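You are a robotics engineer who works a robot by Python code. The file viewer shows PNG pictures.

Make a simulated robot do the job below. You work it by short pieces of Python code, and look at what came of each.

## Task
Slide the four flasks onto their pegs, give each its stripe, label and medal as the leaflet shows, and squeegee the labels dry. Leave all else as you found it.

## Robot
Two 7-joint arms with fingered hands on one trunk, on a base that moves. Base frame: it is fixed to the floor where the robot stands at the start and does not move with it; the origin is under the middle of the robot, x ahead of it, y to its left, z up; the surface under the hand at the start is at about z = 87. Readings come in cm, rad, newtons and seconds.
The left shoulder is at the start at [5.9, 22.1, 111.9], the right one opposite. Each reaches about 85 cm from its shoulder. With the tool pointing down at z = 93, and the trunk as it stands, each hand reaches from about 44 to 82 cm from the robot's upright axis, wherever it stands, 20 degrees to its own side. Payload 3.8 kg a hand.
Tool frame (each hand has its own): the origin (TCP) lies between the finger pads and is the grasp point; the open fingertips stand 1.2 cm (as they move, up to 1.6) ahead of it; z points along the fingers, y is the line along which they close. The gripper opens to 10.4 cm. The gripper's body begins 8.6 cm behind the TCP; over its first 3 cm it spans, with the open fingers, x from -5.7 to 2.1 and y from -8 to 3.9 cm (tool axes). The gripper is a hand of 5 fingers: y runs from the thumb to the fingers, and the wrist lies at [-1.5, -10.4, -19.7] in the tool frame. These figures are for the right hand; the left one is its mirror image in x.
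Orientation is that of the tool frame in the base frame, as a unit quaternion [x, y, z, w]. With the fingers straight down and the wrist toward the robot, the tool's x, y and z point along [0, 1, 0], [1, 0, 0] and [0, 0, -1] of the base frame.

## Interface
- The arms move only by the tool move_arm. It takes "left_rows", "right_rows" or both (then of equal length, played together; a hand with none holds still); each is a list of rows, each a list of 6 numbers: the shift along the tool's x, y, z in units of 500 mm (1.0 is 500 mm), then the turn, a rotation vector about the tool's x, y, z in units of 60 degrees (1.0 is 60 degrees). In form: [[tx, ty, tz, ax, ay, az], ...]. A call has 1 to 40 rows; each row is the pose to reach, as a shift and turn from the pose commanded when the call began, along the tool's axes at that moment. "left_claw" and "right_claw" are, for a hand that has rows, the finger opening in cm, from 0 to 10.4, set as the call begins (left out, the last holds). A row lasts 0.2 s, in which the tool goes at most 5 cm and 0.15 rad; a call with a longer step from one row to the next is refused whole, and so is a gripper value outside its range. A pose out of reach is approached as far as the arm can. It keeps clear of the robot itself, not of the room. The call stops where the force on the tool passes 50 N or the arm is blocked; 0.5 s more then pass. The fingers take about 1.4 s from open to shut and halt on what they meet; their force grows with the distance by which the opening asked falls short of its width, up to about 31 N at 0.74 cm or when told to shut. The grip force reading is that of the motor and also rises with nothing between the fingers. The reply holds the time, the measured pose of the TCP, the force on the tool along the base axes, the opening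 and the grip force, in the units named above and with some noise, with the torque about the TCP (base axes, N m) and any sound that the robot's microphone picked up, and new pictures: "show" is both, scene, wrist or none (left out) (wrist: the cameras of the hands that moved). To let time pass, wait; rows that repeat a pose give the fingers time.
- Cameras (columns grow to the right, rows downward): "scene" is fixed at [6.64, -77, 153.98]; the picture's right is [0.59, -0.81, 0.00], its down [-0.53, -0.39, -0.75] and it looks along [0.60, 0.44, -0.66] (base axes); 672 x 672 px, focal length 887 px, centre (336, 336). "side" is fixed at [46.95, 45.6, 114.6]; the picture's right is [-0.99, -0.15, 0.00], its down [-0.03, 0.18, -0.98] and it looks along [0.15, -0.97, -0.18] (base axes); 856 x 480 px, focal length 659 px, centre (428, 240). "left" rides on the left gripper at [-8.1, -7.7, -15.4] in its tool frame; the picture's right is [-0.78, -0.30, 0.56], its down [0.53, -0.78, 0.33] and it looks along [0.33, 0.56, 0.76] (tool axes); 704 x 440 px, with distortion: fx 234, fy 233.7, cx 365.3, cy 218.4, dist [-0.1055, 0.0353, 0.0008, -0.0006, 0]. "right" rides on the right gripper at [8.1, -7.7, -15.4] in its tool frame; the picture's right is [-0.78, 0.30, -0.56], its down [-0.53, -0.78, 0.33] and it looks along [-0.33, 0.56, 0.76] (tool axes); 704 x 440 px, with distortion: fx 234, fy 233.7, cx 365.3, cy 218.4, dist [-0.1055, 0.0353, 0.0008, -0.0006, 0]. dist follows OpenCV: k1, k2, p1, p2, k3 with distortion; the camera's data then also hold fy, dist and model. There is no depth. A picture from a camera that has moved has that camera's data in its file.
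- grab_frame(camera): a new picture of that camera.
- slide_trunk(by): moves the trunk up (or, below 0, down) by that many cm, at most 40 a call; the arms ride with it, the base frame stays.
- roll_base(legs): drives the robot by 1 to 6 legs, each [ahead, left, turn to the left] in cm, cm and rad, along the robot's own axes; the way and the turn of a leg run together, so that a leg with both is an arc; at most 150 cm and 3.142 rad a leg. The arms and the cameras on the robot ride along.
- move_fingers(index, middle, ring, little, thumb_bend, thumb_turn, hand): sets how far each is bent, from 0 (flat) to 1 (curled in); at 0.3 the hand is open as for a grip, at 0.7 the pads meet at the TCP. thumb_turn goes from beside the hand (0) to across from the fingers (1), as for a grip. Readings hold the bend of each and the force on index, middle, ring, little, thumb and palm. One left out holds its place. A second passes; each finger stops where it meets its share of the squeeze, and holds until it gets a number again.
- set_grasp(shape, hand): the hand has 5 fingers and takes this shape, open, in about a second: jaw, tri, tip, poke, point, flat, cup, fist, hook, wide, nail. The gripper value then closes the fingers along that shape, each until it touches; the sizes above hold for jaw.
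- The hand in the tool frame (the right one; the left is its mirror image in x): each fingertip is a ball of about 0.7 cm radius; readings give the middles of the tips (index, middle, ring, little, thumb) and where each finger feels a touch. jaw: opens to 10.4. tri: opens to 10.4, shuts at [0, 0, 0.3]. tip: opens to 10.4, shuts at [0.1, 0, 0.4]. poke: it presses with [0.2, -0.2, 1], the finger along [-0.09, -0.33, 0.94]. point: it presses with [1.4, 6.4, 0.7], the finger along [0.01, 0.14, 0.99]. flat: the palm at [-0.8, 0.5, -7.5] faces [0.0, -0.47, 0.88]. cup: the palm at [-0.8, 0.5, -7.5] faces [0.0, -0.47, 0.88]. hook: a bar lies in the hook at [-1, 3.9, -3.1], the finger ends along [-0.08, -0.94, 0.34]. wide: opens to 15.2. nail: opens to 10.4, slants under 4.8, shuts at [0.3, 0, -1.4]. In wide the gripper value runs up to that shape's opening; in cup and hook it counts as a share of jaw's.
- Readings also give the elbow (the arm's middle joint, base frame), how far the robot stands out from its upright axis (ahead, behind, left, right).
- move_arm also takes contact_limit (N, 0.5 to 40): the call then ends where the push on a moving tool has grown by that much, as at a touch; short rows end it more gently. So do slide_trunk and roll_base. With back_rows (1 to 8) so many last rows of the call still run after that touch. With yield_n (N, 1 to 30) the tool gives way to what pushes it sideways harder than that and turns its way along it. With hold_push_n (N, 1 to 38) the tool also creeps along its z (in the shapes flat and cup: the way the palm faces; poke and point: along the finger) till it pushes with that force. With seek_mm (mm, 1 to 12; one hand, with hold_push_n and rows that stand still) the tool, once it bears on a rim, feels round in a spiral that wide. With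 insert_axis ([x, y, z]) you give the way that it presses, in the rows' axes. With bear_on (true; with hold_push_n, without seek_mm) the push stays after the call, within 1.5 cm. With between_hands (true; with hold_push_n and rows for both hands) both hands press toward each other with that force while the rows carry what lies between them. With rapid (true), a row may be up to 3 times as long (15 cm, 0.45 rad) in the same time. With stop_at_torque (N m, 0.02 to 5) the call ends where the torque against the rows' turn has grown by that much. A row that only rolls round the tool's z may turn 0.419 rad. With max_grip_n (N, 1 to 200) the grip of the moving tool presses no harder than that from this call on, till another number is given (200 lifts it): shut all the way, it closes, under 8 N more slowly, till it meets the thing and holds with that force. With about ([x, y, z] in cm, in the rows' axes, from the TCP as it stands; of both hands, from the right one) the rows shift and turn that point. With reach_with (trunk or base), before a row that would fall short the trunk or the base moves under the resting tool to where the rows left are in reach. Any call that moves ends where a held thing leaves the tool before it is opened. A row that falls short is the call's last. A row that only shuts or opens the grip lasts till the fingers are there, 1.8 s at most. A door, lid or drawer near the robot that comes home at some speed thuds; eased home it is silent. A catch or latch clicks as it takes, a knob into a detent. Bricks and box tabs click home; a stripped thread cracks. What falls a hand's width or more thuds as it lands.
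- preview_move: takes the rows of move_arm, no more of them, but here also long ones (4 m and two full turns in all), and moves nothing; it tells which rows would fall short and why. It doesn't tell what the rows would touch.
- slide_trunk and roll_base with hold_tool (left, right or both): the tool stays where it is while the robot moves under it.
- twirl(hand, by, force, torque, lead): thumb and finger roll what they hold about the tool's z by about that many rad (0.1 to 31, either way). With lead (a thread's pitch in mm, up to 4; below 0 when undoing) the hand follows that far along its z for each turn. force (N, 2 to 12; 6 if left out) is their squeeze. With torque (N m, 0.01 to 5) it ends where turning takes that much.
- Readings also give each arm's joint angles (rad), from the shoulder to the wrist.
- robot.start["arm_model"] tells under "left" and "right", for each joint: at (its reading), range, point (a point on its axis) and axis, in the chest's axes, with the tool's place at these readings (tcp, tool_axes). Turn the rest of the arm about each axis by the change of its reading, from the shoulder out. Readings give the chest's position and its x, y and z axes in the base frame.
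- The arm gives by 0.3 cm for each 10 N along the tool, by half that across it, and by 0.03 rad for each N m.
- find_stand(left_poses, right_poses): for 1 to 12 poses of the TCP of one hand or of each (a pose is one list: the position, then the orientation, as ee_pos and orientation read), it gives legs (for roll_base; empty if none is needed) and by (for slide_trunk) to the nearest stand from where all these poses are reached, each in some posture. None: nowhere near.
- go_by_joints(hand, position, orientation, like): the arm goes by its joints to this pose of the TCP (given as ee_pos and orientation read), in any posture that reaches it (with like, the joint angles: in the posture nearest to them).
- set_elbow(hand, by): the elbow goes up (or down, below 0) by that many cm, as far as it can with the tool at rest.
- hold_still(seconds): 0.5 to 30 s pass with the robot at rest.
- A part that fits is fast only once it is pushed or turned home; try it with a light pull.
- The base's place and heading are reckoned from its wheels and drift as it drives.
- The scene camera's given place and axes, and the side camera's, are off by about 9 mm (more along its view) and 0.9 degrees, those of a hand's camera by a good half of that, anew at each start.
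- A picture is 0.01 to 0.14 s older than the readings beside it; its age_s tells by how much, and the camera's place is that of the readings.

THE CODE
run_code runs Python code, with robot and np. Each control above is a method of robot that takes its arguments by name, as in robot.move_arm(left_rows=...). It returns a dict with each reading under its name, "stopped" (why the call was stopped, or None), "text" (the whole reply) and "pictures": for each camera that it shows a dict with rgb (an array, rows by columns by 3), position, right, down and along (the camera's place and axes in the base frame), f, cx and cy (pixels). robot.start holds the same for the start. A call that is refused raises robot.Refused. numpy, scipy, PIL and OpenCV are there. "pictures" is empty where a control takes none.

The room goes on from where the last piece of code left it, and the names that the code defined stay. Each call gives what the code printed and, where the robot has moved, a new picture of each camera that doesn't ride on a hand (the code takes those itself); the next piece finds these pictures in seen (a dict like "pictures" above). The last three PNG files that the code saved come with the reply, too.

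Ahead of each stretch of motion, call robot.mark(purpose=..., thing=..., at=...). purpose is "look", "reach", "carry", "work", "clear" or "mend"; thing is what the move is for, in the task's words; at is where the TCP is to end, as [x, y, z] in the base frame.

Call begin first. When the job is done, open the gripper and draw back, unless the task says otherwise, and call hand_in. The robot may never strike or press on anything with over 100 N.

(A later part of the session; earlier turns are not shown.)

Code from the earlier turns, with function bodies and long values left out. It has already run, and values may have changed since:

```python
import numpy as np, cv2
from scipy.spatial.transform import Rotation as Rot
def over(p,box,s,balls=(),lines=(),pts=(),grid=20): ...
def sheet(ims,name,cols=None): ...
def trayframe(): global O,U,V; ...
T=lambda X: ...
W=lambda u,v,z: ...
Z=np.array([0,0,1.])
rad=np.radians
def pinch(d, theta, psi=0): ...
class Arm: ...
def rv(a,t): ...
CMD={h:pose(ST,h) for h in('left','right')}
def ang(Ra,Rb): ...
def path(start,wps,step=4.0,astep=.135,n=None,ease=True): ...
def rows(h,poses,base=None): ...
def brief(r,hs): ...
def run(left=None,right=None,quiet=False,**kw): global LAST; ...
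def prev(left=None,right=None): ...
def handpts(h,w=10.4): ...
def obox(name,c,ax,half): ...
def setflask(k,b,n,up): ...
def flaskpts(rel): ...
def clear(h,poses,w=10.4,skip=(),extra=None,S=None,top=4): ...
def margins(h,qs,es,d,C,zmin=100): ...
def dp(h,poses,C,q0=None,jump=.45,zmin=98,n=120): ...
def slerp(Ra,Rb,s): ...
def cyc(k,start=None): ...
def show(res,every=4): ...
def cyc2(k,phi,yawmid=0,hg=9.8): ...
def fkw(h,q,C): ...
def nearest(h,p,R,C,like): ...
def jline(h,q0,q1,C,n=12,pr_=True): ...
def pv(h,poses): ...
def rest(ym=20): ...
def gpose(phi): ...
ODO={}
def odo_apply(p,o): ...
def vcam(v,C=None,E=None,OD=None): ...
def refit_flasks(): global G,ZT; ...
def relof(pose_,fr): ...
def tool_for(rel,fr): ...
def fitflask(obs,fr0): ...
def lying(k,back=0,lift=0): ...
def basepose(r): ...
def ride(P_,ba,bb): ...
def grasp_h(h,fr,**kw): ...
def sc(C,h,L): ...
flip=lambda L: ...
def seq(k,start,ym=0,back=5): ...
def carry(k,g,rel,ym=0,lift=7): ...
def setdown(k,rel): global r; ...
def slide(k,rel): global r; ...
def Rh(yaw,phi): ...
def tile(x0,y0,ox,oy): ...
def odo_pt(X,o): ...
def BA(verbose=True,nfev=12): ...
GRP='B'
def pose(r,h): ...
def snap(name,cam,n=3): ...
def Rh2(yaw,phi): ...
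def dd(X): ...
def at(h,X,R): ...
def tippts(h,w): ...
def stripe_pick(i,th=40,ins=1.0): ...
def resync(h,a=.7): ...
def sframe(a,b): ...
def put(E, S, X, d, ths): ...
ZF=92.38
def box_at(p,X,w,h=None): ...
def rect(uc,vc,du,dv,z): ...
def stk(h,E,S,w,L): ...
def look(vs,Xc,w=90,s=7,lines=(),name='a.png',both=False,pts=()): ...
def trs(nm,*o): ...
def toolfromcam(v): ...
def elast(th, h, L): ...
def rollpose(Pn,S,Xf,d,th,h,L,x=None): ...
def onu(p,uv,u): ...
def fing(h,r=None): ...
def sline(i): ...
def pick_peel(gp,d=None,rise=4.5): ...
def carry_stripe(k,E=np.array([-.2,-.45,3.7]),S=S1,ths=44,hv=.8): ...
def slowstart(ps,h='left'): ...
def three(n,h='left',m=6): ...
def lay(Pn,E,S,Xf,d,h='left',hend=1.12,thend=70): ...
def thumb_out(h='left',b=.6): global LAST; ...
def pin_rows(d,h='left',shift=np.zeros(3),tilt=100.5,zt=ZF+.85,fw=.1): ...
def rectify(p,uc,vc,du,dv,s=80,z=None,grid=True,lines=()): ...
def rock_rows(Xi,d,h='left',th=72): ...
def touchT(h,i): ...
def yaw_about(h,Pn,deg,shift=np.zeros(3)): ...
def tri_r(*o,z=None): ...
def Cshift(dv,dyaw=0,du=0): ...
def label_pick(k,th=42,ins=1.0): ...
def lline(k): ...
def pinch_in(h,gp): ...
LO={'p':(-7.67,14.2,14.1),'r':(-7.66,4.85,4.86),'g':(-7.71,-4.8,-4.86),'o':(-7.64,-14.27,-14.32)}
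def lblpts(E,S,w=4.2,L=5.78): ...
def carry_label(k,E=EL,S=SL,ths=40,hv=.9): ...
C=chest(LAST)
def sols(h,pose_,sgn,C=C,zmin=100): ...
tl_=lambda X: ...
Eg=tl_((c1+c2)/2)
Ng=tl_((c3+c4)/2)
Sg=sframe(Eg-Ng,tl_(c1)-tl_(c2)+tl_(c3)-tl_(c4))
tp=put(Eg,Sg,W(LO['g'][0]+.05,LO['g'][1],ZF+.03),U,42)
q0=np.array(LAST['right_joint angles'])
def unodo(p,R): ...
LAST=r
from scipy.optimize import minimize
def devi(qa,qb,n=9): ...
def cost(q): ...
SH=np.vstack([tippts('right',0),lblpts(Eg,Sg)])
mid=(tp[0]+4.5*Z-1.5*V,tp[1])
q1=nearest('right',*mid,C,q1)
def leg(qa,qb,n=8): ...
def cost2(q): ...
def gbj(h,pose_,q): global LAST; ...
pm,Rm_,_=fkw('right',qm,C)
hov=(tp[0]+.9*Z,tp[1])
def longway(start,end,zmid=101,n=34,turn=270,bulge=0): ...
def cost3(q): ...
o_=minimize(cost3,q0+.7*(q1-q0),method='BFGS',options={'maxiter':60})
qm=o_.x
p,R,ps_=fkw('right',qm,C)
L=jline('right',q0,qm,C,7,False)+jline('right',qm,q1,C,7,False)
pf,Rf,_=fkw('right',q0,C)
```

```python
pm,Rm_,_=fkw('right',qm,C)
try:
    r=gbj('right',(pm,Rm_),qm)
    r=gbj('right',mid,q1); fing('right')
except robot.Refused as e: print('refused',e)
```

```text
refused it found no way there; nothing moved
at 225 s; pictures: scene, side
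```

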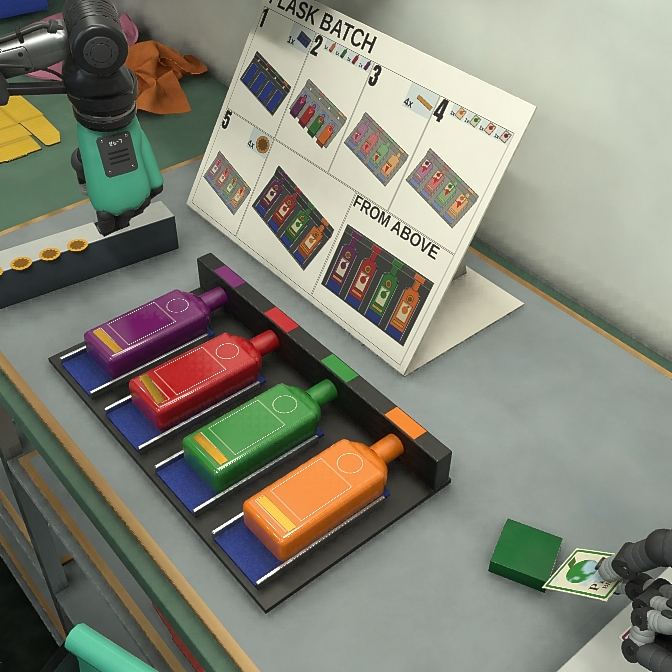

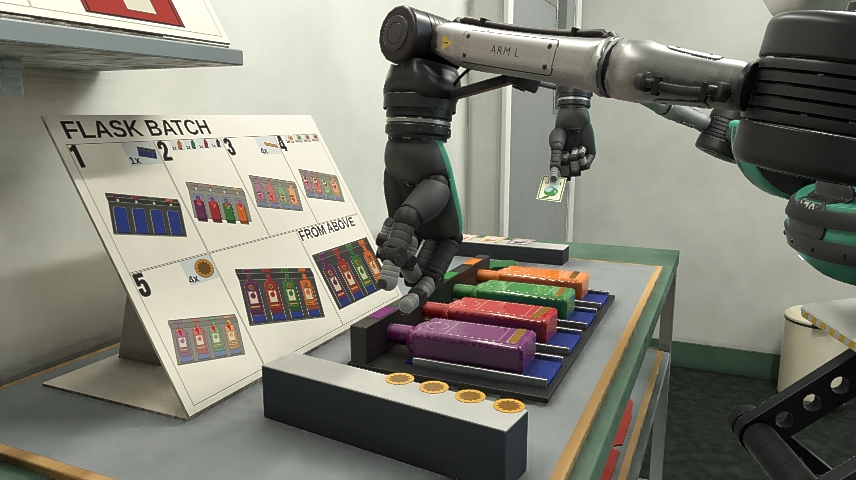

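```python
def rows(h,poses,base=None):
    p0,R0=base or CMD[h]; out=[]; last=np.zeros(3)
    for p,R in poses:
        w=Rot.from_matrix(R0.T@R).as_rotvec(); a=np.linalg.norm(w)
        if a>1e-6:
            w2=w*(1-2*np.pi/a)
            if np.linalg.norm(w2-last)<np.linalg.norm(w-last): w=w2
        last=w; out.append(list(map(float,np.r_[R0.T@(p-p0)/50,w/(np.pi/3)])))
    return out
for b in (0,5):
    ps=longway(CMD['right'],hov,bulge=b,n=34); print(b,max(ang(a[1],b_[1]) for a,b_ in zip(ps,ps[1:])),pv('right',ps)[:300])
    clear('right',ps,S=SH)
    print(pv('right',ps+[at('right',W(-12.3,-4.8,93.5),pinch(U,72)),at('right',W(-12.3,-4.8,93.5),pinch(U,101))])[:300])
```

```text
0 0.14151120399394607 every row is in reach
clear right 34 rows [(0.91, 'fg', 33, (-2.2, -0.3, 5.1)), (2.45, 'fo', 29, (2.0, -0.8, 5.2)), (3.59, 'tray', 33, (-2.2, -0.3, 5.1)), (3.94, 'ng', 31, (-2.2, -0.3, 5.1))]
every row is in reach
5 0.14151120399394607 every row is in reach
clear right 34 rows [(0.91, 'fg', 33, (-2.2, -0.3, 5.1)), (2.45, 'fo', 29, (2.0, -0.8, 5.2)), (3.18, 'ng', 30, (-2.2, -0.3, 5.1)), (3.59, 'tray', 33, (-2.2, -0.3, 5.1))]
every row is in reach
at 225 s; pictures: scene, side
```

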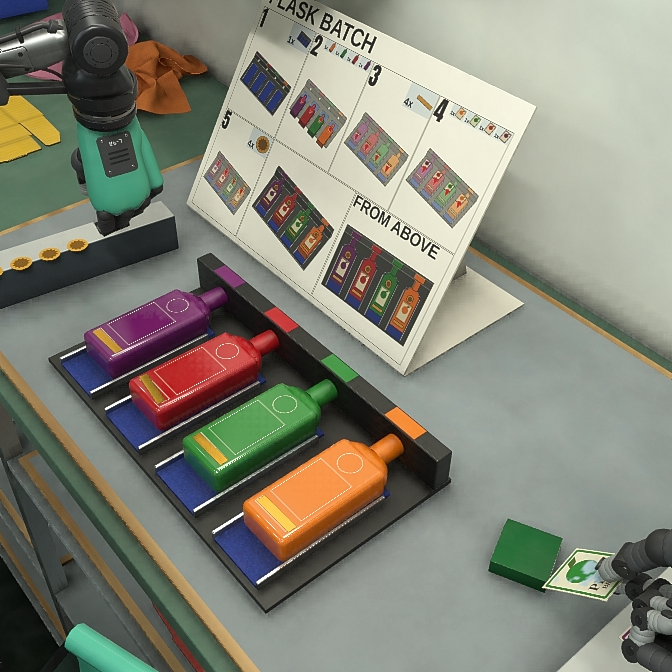

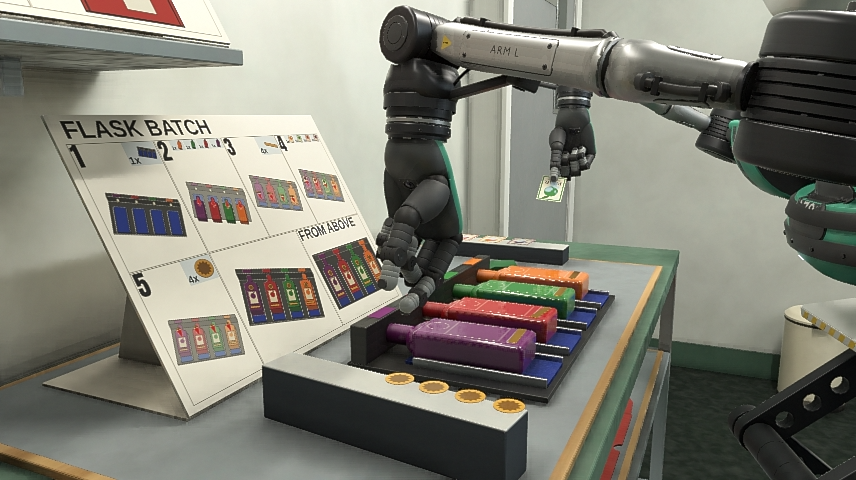

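```python
ps=longway(CMD['right'],hov,bulge=0,n=35)
r=run(right=ps); fing('right')
r86,d86,s86=three(86,'right',6); l86=snap('l86','left',6)
def lrect(k): return [W(LO[k][0],LO[k][1]+2.1,ZF),W(LO[k][0],LO[k][1]-2.1,ZF),W(LO[k][0]-5.67,LO[k][2]-2.1,ZF),W(LO[k][0]-5.67,LO[k][2]+2.1,ZF),W(LO[k][0],LO[k][1]+2.1,ZF)]
Xc=W(-10,LO['g'][1],93.8)
fr_,fd,fs_=look((r86,d86,s86),Xc,105,6,lines=[stk('right',Eg,Sg,4.2,5.8),lrect('g')],both=True)
```

```text
right T [-11.68  -4.85  96.42] dcmd [ 0.04 -0.08 -0.06] ang 0.25 F [0.6, 0.1, 0.4] Tq [-0.01, 0.02, 0.01] w 0.0 g 6.2 ff [6.3, 0.0, 0.1, 0.0, 5.6, 0.0] q [ 2.08  0.47 -1.72  1.97  1.69 -1.44 -1.24]
clock 232.1 stopped None []
[0.7, 1.0, 1.0, 1.0, 0.69, 1.0] ix [0.26, 0.21, 0.4] th [-0.01, -0.86, 0.27] touch [[0.03, -0.27, 0.37], None, None, None, [0.14, -0.3, 0.31]] T ix [-11.56  -5.09  95.97] T th [-10.89  -4.95  96.84]
at 232 s; pictures: scene, side, a.png
```

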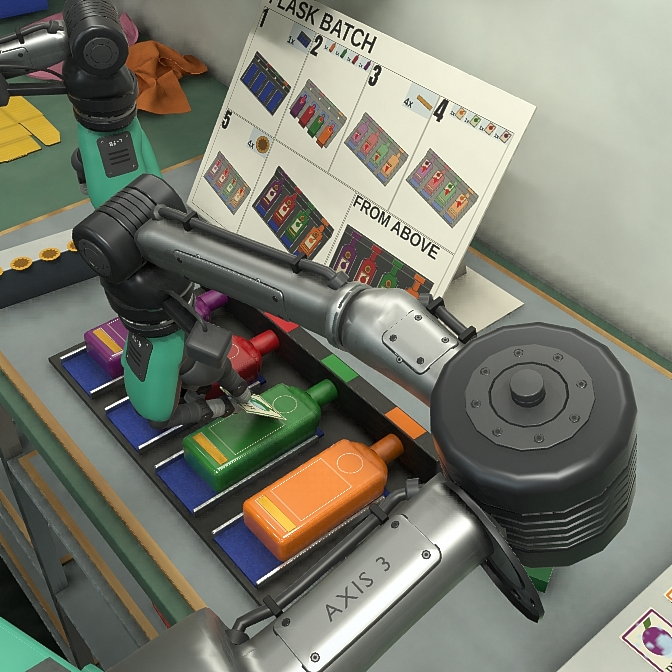

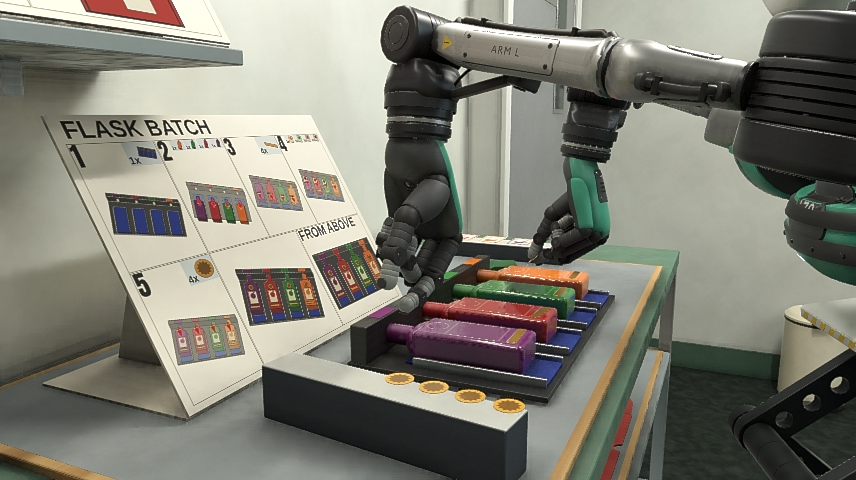

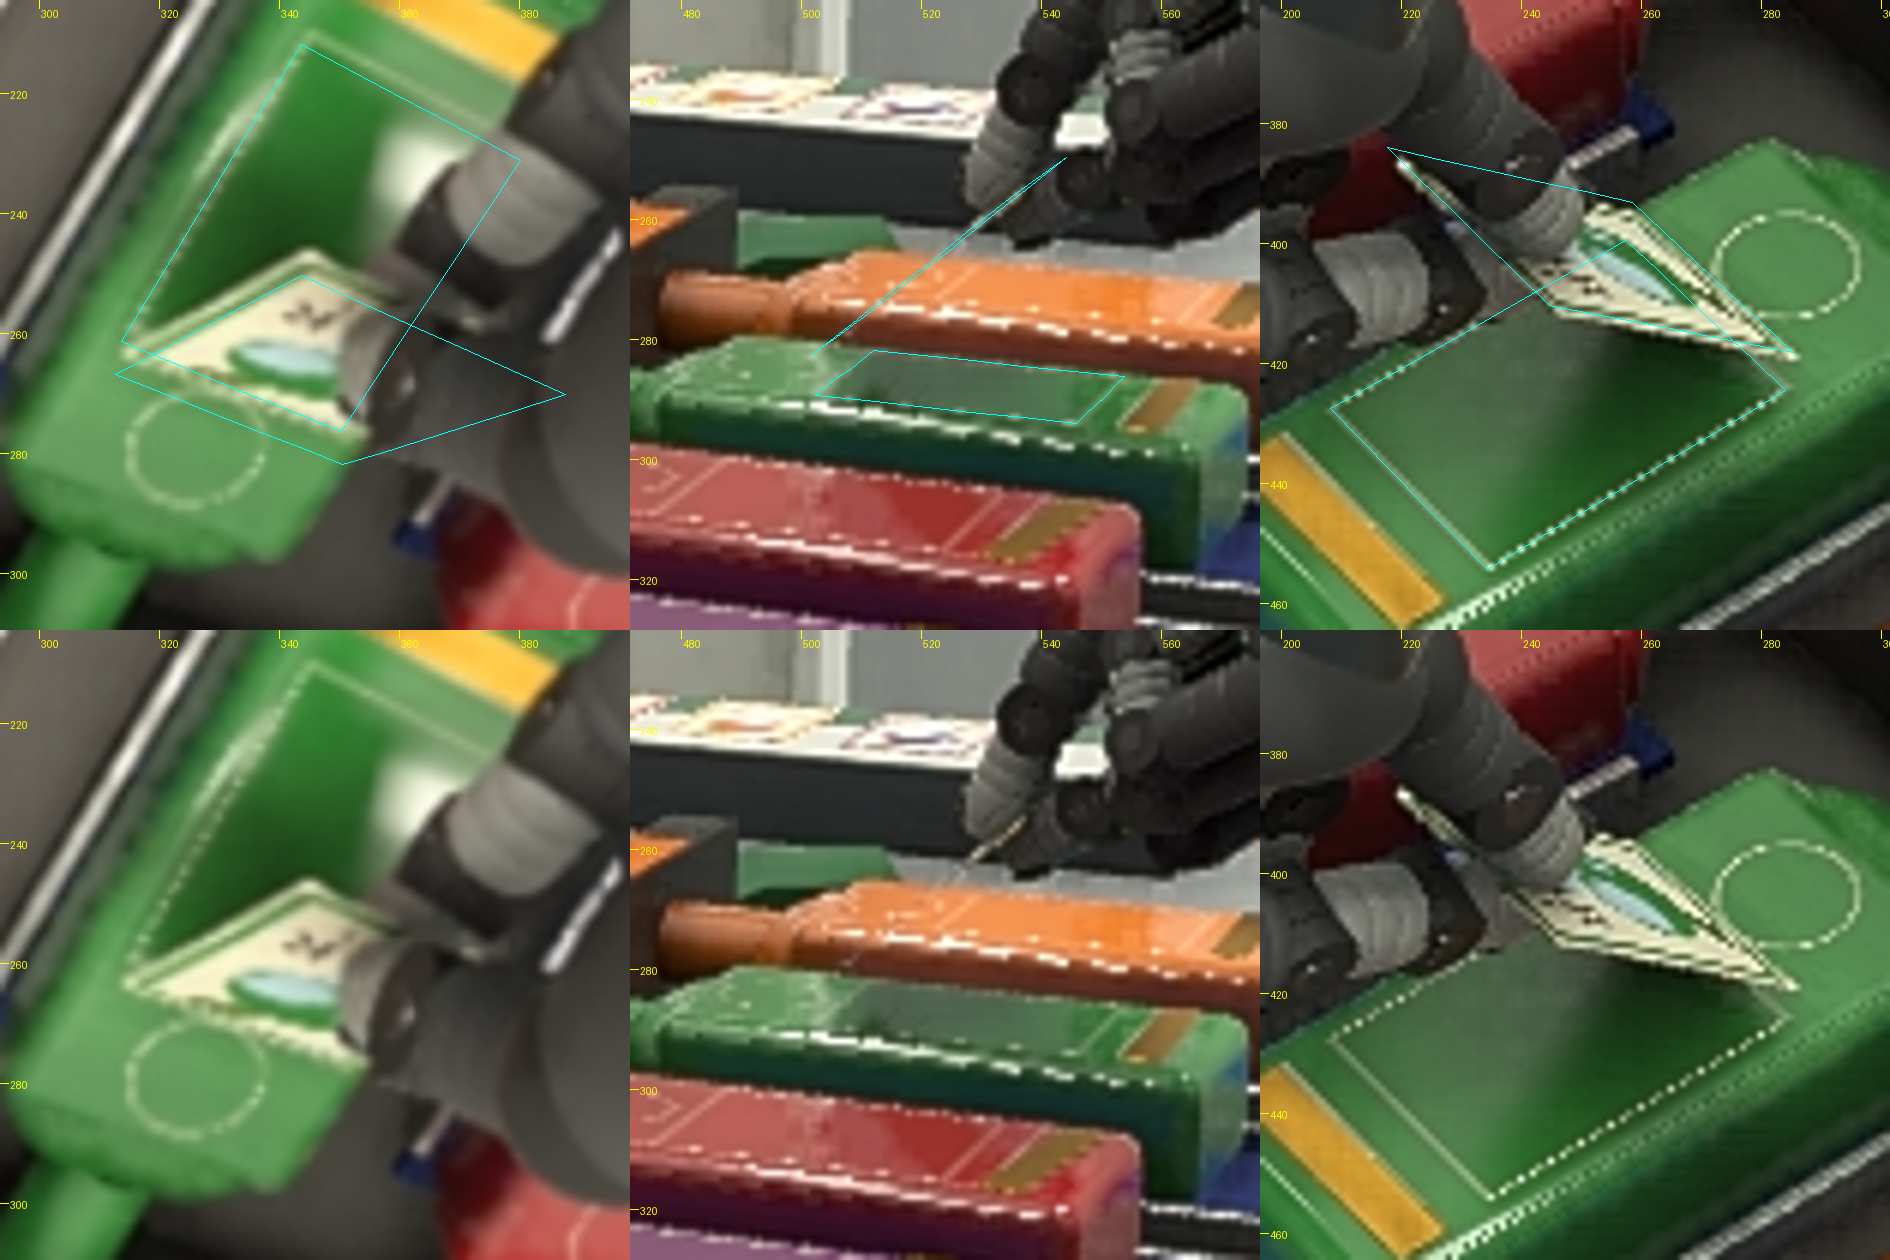

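```python
PLg=np.array([.08,-.29,.34]); Eg2=Eg+np.array([.08,.1,0]); Sg2=sframe(Eg2-Ng-np.array([0,.1,0]),Sg[:,0])
def lay_label(Pn,E,S,Xf,d=U,h='right',hend=1.15,thend=68):
    # Pn: pinch point; the label is steered by the point of its centre line beside the pinch
    Pc=E-S[:,2]*((E-Pn)@S[:,2]); L=np.linalg.norm(E-Pc); R0=CMD[h][1]; t0=np.degrees(np.arcsin(-(R0@S[:,2])[2])); h0=L*np.sin(rad(t0)); ps=[]
    for k,m in ((0,0),(.05,.22),(.2,.46),(.42,.68),(.66,.85),(.88,.95),(1,1)):
        ps.append(rollpose(Pc,S,Xf,d,t0+(thend-t0)*k,h0+.1+(hend-h0-.1)*m,L))
    return ps
ps=lay_label(PLg,Eg2,Sg2,W(LO['g'][0]-.05,LO['g'][1],ZF))
print([T(p).round(2).tolist() for p,R in [CMD['right']]+ps],[round(ang(a[1],b[1]),3) for a,b in zip([CMD['right']]+ps,ps)])
clear('right',ps,S=tippts('right',0))
r=run(right=ps); fing('right')
r87,d87,s87=three(87,'right',6); l87=snap('l87','left',6)
def lview(k,vs,name='a.png',s=75): sheet([rectify(p,-10.6,LO[k][1],9,6.2,s) for p in vs],name)
lview('g',(r87,s87,l87),s=95)
```

```text
[[-11.75, -4.79, 96.48], [-11.77, -4.79, 95.72], [-12.07, -4.79, 95.26], [-12.35, -4.79, 94.77], [-12.48, -4.79, 94.34], [-12.5, -4.79, 94.01], [-12.51, -4.79, 93.84], [-12.52, -4.79, 93.75]] [0.014, 0.023, 0.068, 0.1, 0.109, 0.1, 0.054]
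clear right 7 rows [(0.09, 'fg', 6, (0.0, 0.7, 0.4)), (2.77, 'tray', 6, (0.0, 0.7, 0.4)), (4.44, 'table', 6, (0.0, 0.7, 0.4)), (5.22, 'fr', 4, (-4.0, 1.0, -4.6))]
right T [-12.36  -4.87  93.7 ] dcmd [ 0.13 -0.12 -0.05] ang 0.2 F [0.3, -0.4, 0.0] Tq [0.0, 0.04, 0.0] w 0.0 g 6.1 ff [6.0, 0.0, 0.0, 0.1, 5.5, 0.0] q [ 1.9   0.5  -1.65  1.72  2.01 -1.49 -1.52]
clock 234.0 stopped None []
[0.69, 1.0, 1.0, 1.0, 0.69, 1.0] ix [0.22, 0.23, 0.42] th [0.01, -0.87, 0.26] touch [[0.2, -0.18, 0.34], None, None, None, [0.03, -0.27, 0.29]] T ix [-12.46  -5.07  93.22] T th [-11.46  -4.98  93.74]
at 234 s; pictures: scene, side, a.png
```

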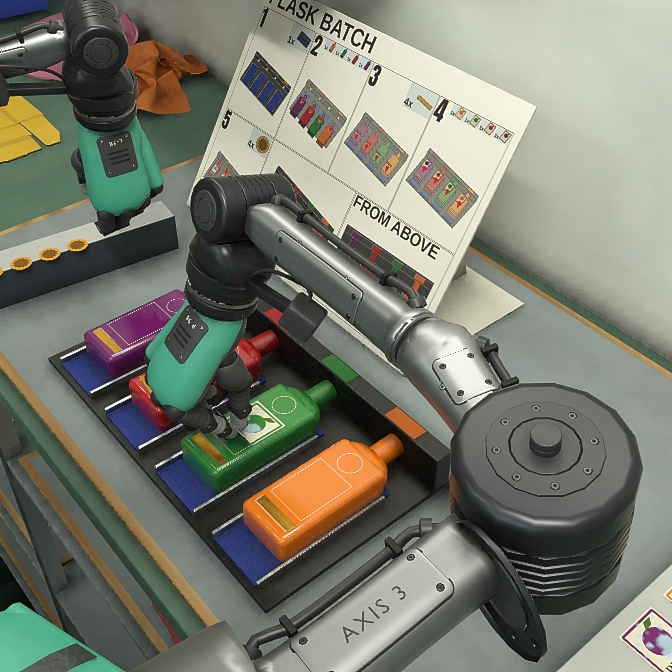

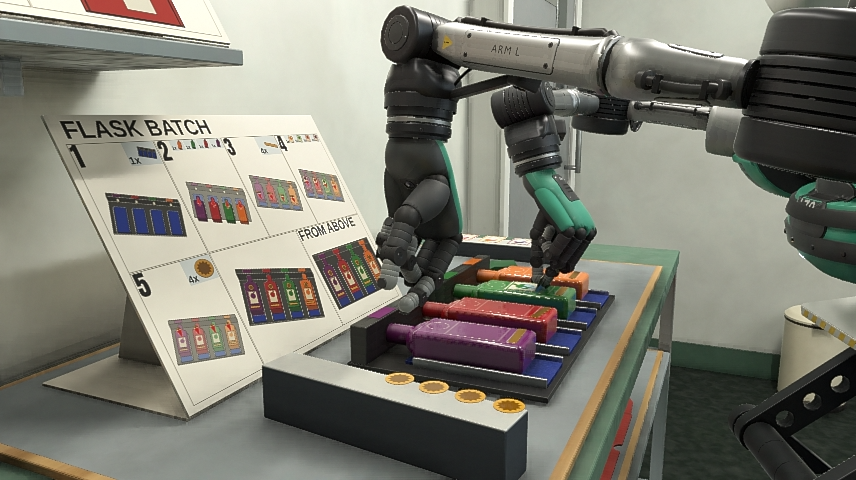

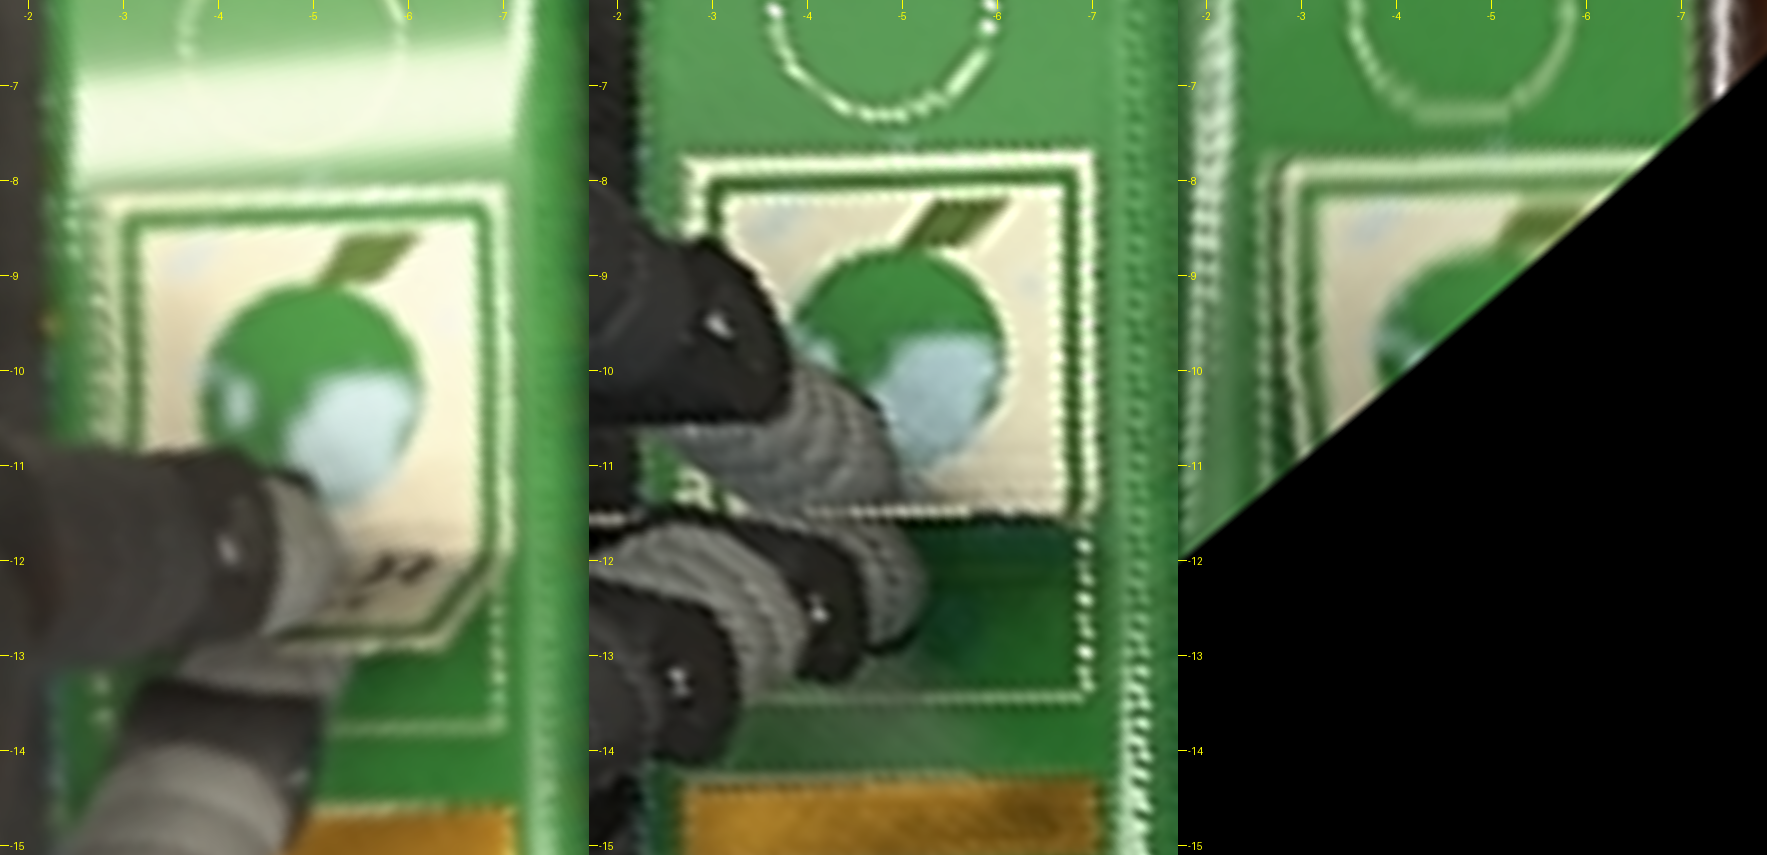

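```python
robot.mark(purpose='work',thing='pin the label on the green flask',at=list(map(float,CMD['right'][0])))
thumb_out('right',.5); print(LAST['right_finger forces'])
r88,d88,s88=three(88,'right',6)
sheet([rectify(r88,-10.6,LO['g'][1],9,6.2,75),rectify(s88,-10.6,LO['g'][1],9,6.2,75),over(d88,box_at(d88,W(-10.5,-4.8,93.5),80,80),8)],'a.png')
```

```text
[0.7, 1.0, 1.0, 1.0, 0.55, 1.0] ix [0.2, 0.16, 0.35] th [-0.18, -3.11, 0.42] touch [[0.12, -0.41, 0.22], None, None, None, None] T ix [-12.42  -5.06  93.35] T th [-9.3  -5.06 94.4 ]
[1.0, 0.1, 0.1, 0.0, 0.0, 0.1]
at 235 s; pictures: scene, side, a.png
```

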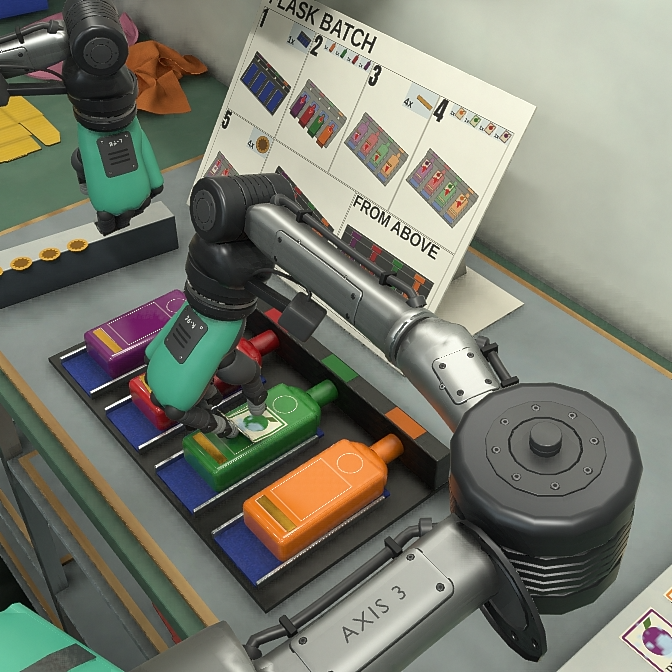

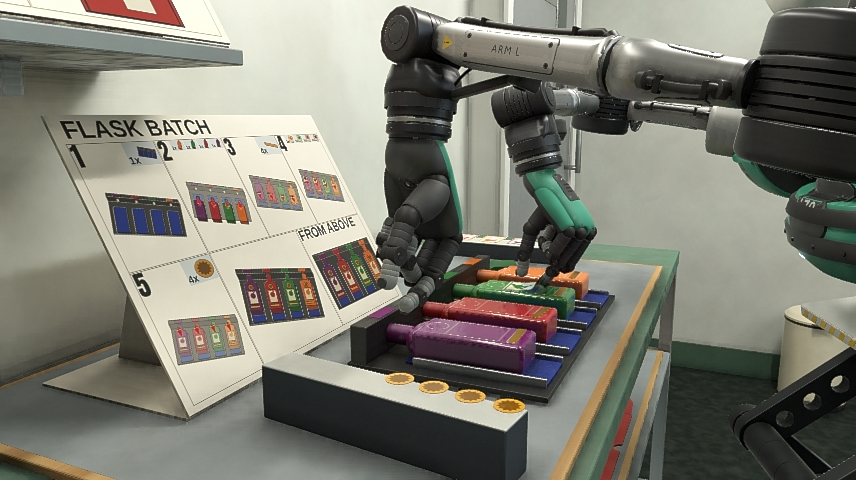

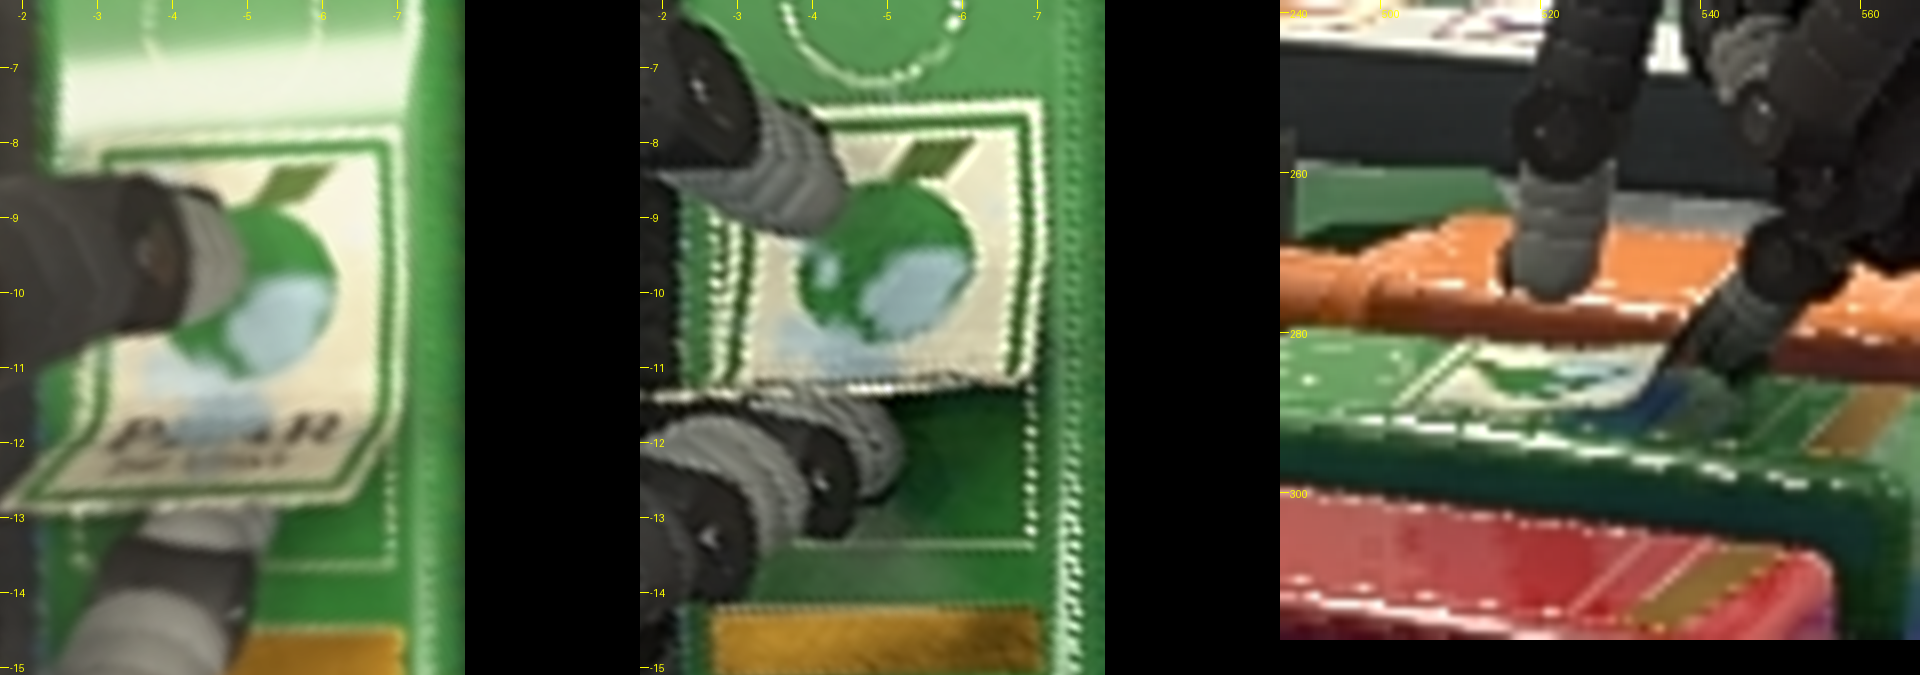

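```python
ps=pin_rows(U,h='right',shift=-.2*U+.2*V,tilt=96,zt=ZF+1.05,fw=.05); print(pv('right',ps)); r=run(right=ps); fing('right')
r89,d89,s89=three(89,'right',6)
sheet([rectify(r89,-10.6,LO['g'][1],9,6.2,75),rectify(s89,-10.6,LO['g'][1],9,6.2,75),over(d89,box_at(d89,W(-10.5,-4.8,93.5),70,80),8)],'a.png')
```

```text
dz 0.48 index [-12.72  -4.77  93.84] thumb [-9.45 -4.76 93.43]
every row is in reach
right T [-12.49  -4.57  94.13] dcmd [ 0.01  0.02 -0.04] ang 0.19 F [0.1, 0.4, -1.0] Tq [-0.02, -0.01, -0.02] w 2.01 g 0.3 ff [0.5, 0.1, 0.0, 0.0, 0.1, 0.0] q [ 1.77  0.41 -1.59  1.35  2.33 -1.71 -1.71]
clock 237.0 stopped None []
[0.7, 1.0, 1.0, 1.0, 0.55, 1.0] ix [0.2, 0.16, 0.35] th [-0.29, -3.37, 0.28] touch [[0.22, -0.22, -0.57], None, None, None, None] T ix [-12.71  -4.75  93.8 ] T th [-9.16 -4.67 93.5 ]
at 237 s; pictures: scene, side, a.png
```

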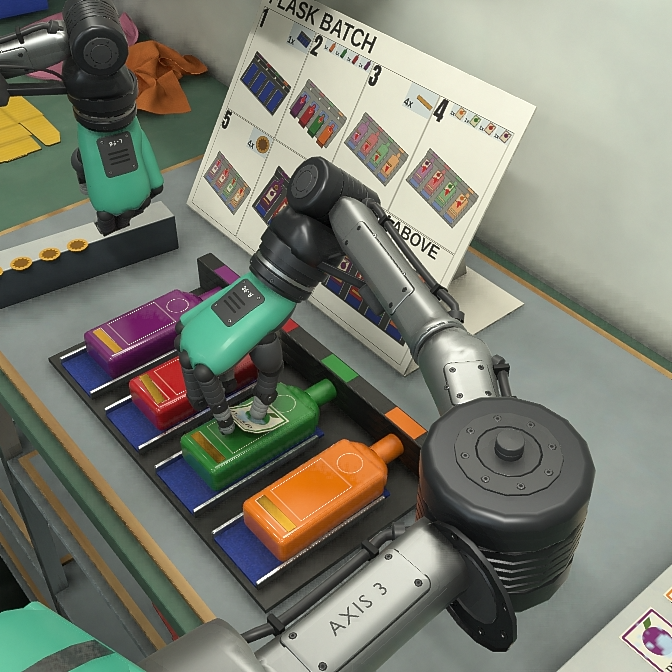

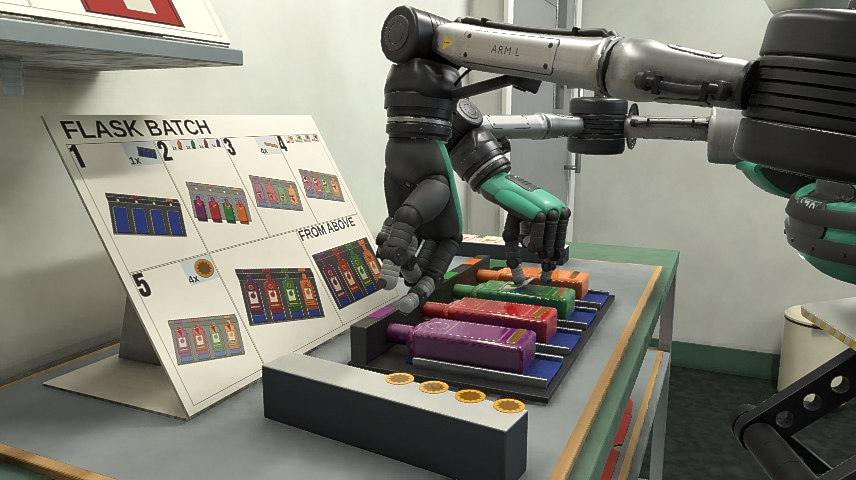

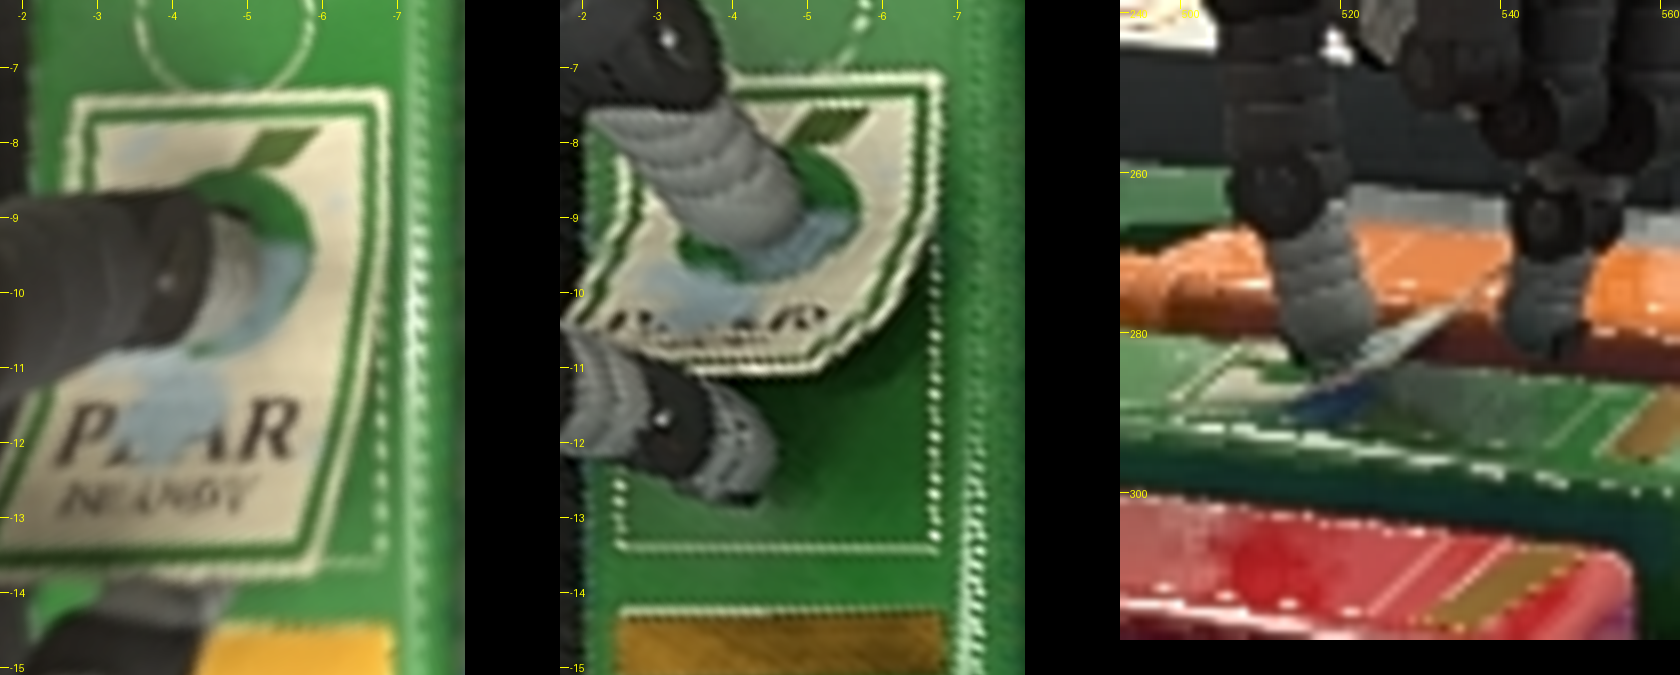

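```python
p0,R0=CMD['right']
r=run(right=[(p0-.3*U,R0),(p0-.6*U+.03*V,R0)]); fing('right')
r90,d90,s90=three(90,'right',6)
sheet([rectify(r90,-10.6,LO['g'][1],9,6.2,75),rectify(s90,-10.6,LO['g'][1],9,6.2,75),over(d90,box_at(d90,W(-10.5,-4.8,93.5),70,80),8)],'a.png')
```

```text
right T [-12.95  -4.5   94.11] dcmd [ 0.16  0.01 -0.06] ang 0.11 F [-0.6, -0.6, 0.1] Tq [-0.01, 0.01, 0.02] w 2.01 g 0.2 ff [0.5, 0.0, 0.0, 0.0, 0.1, 0.0] q [ 1.77  0.42 -1.59  1.38  2.33 -1.7  -1.7 ]
clock 238.3 stopped None []
[0.7, 1.0, 1.0, 1.0, 0.55, 1.0] ix [0.2, 0.16, 0.35] th [-0.29, -3.37, 0.28] touch [[0.17, -0.17, -0.53], None, None, None, None] T ix [-13.16  -4.68  93.78] T th [-9.61 -4.6  93.48]
at 238 s; pictures: scene, side, a.png
```

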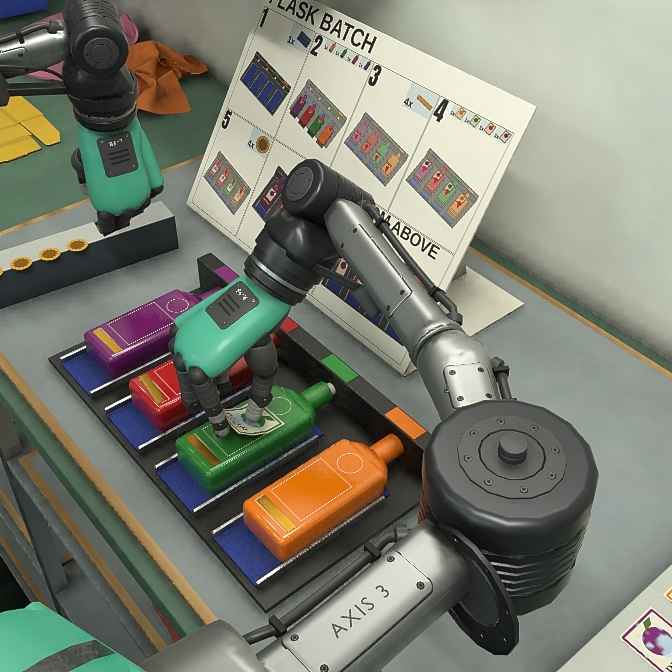

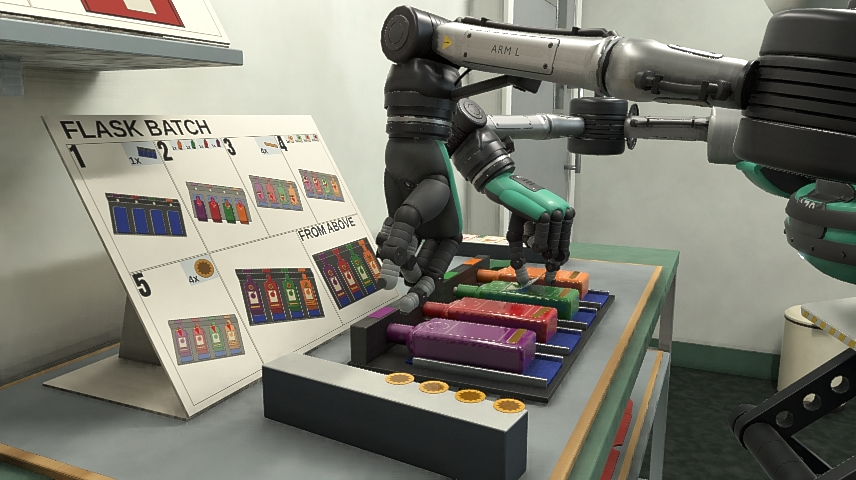

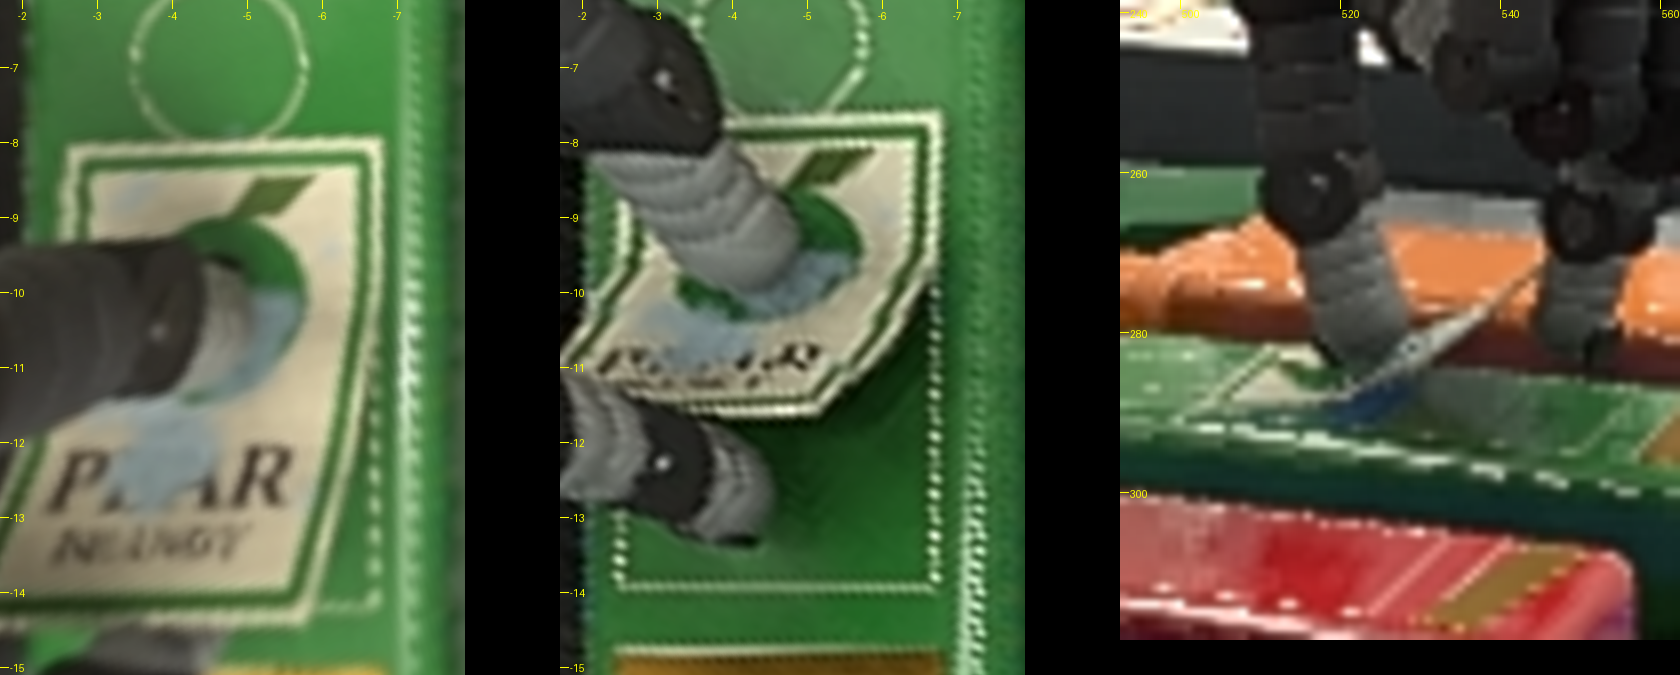

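```python
IX=np.array(LAST['right_fingertips'][0]); p0,R0=CMD['right']; I0=p0+R0@IX; I1=W(-12.15,-4.85,93.42); ax=np.cross(Z,U); ps=[]
for k,m,mz in ((0,.4,0),(.15,.6,.05),(.45,.75,.3),(.75,.9,.65),(1,1,1)):
    R=rv(ax,rad(-24)*k)[0]@R0; I=I0+(I1-I0)*m; I[2]=I0[2]+(I1[2]-I0[2])*mz; ps.append((I-R@IX,R))
robot.mark(purpose='mend',thing='label for the green flask',at=list(map(float,ps[-1][0])))
r=run(right=ps); fing('right')
r91,d91,s91=three(91,'right',6)
sheet([rectify(r91,-10.6,LO['g'][1],9,6.2,75),rectify(s91,-10.6,LO['g'][1],9,6.2,75),over(d91,box_at(d91,W(-10.5,-4.8,93.5),70,80),8)],'a.png')
```

```text
right T [-12.1   -4.62  93.8 ] dcmd [ 0.    0.06 -0.01] ang 0.22 F [-0.1, -0.2, 0.1] Tq [0.0, 0.01, 0.03] w 2.03 g 0.1 ff [0.6, 0.0, 0.0, 0.1, 0.0, 0.0] q [ 1.92  0.49 -1.66  1.68  2.06 -1.5  -1.55]
clock 239.8 stopped None []
[0.7, 1.0, 1.0, 1.0, 0.55, 1.0] ix [0.2, 0.16, 0.35] th [-0.29, -3.37, 0.28] touch [[0.13, -0.54, 0.3], None, None, None, None] T ix [-12.16  -4.8   93.41] T th [-8.8  -4.72 94.58]
at 240 s; pictures: scene, side, a.png
```

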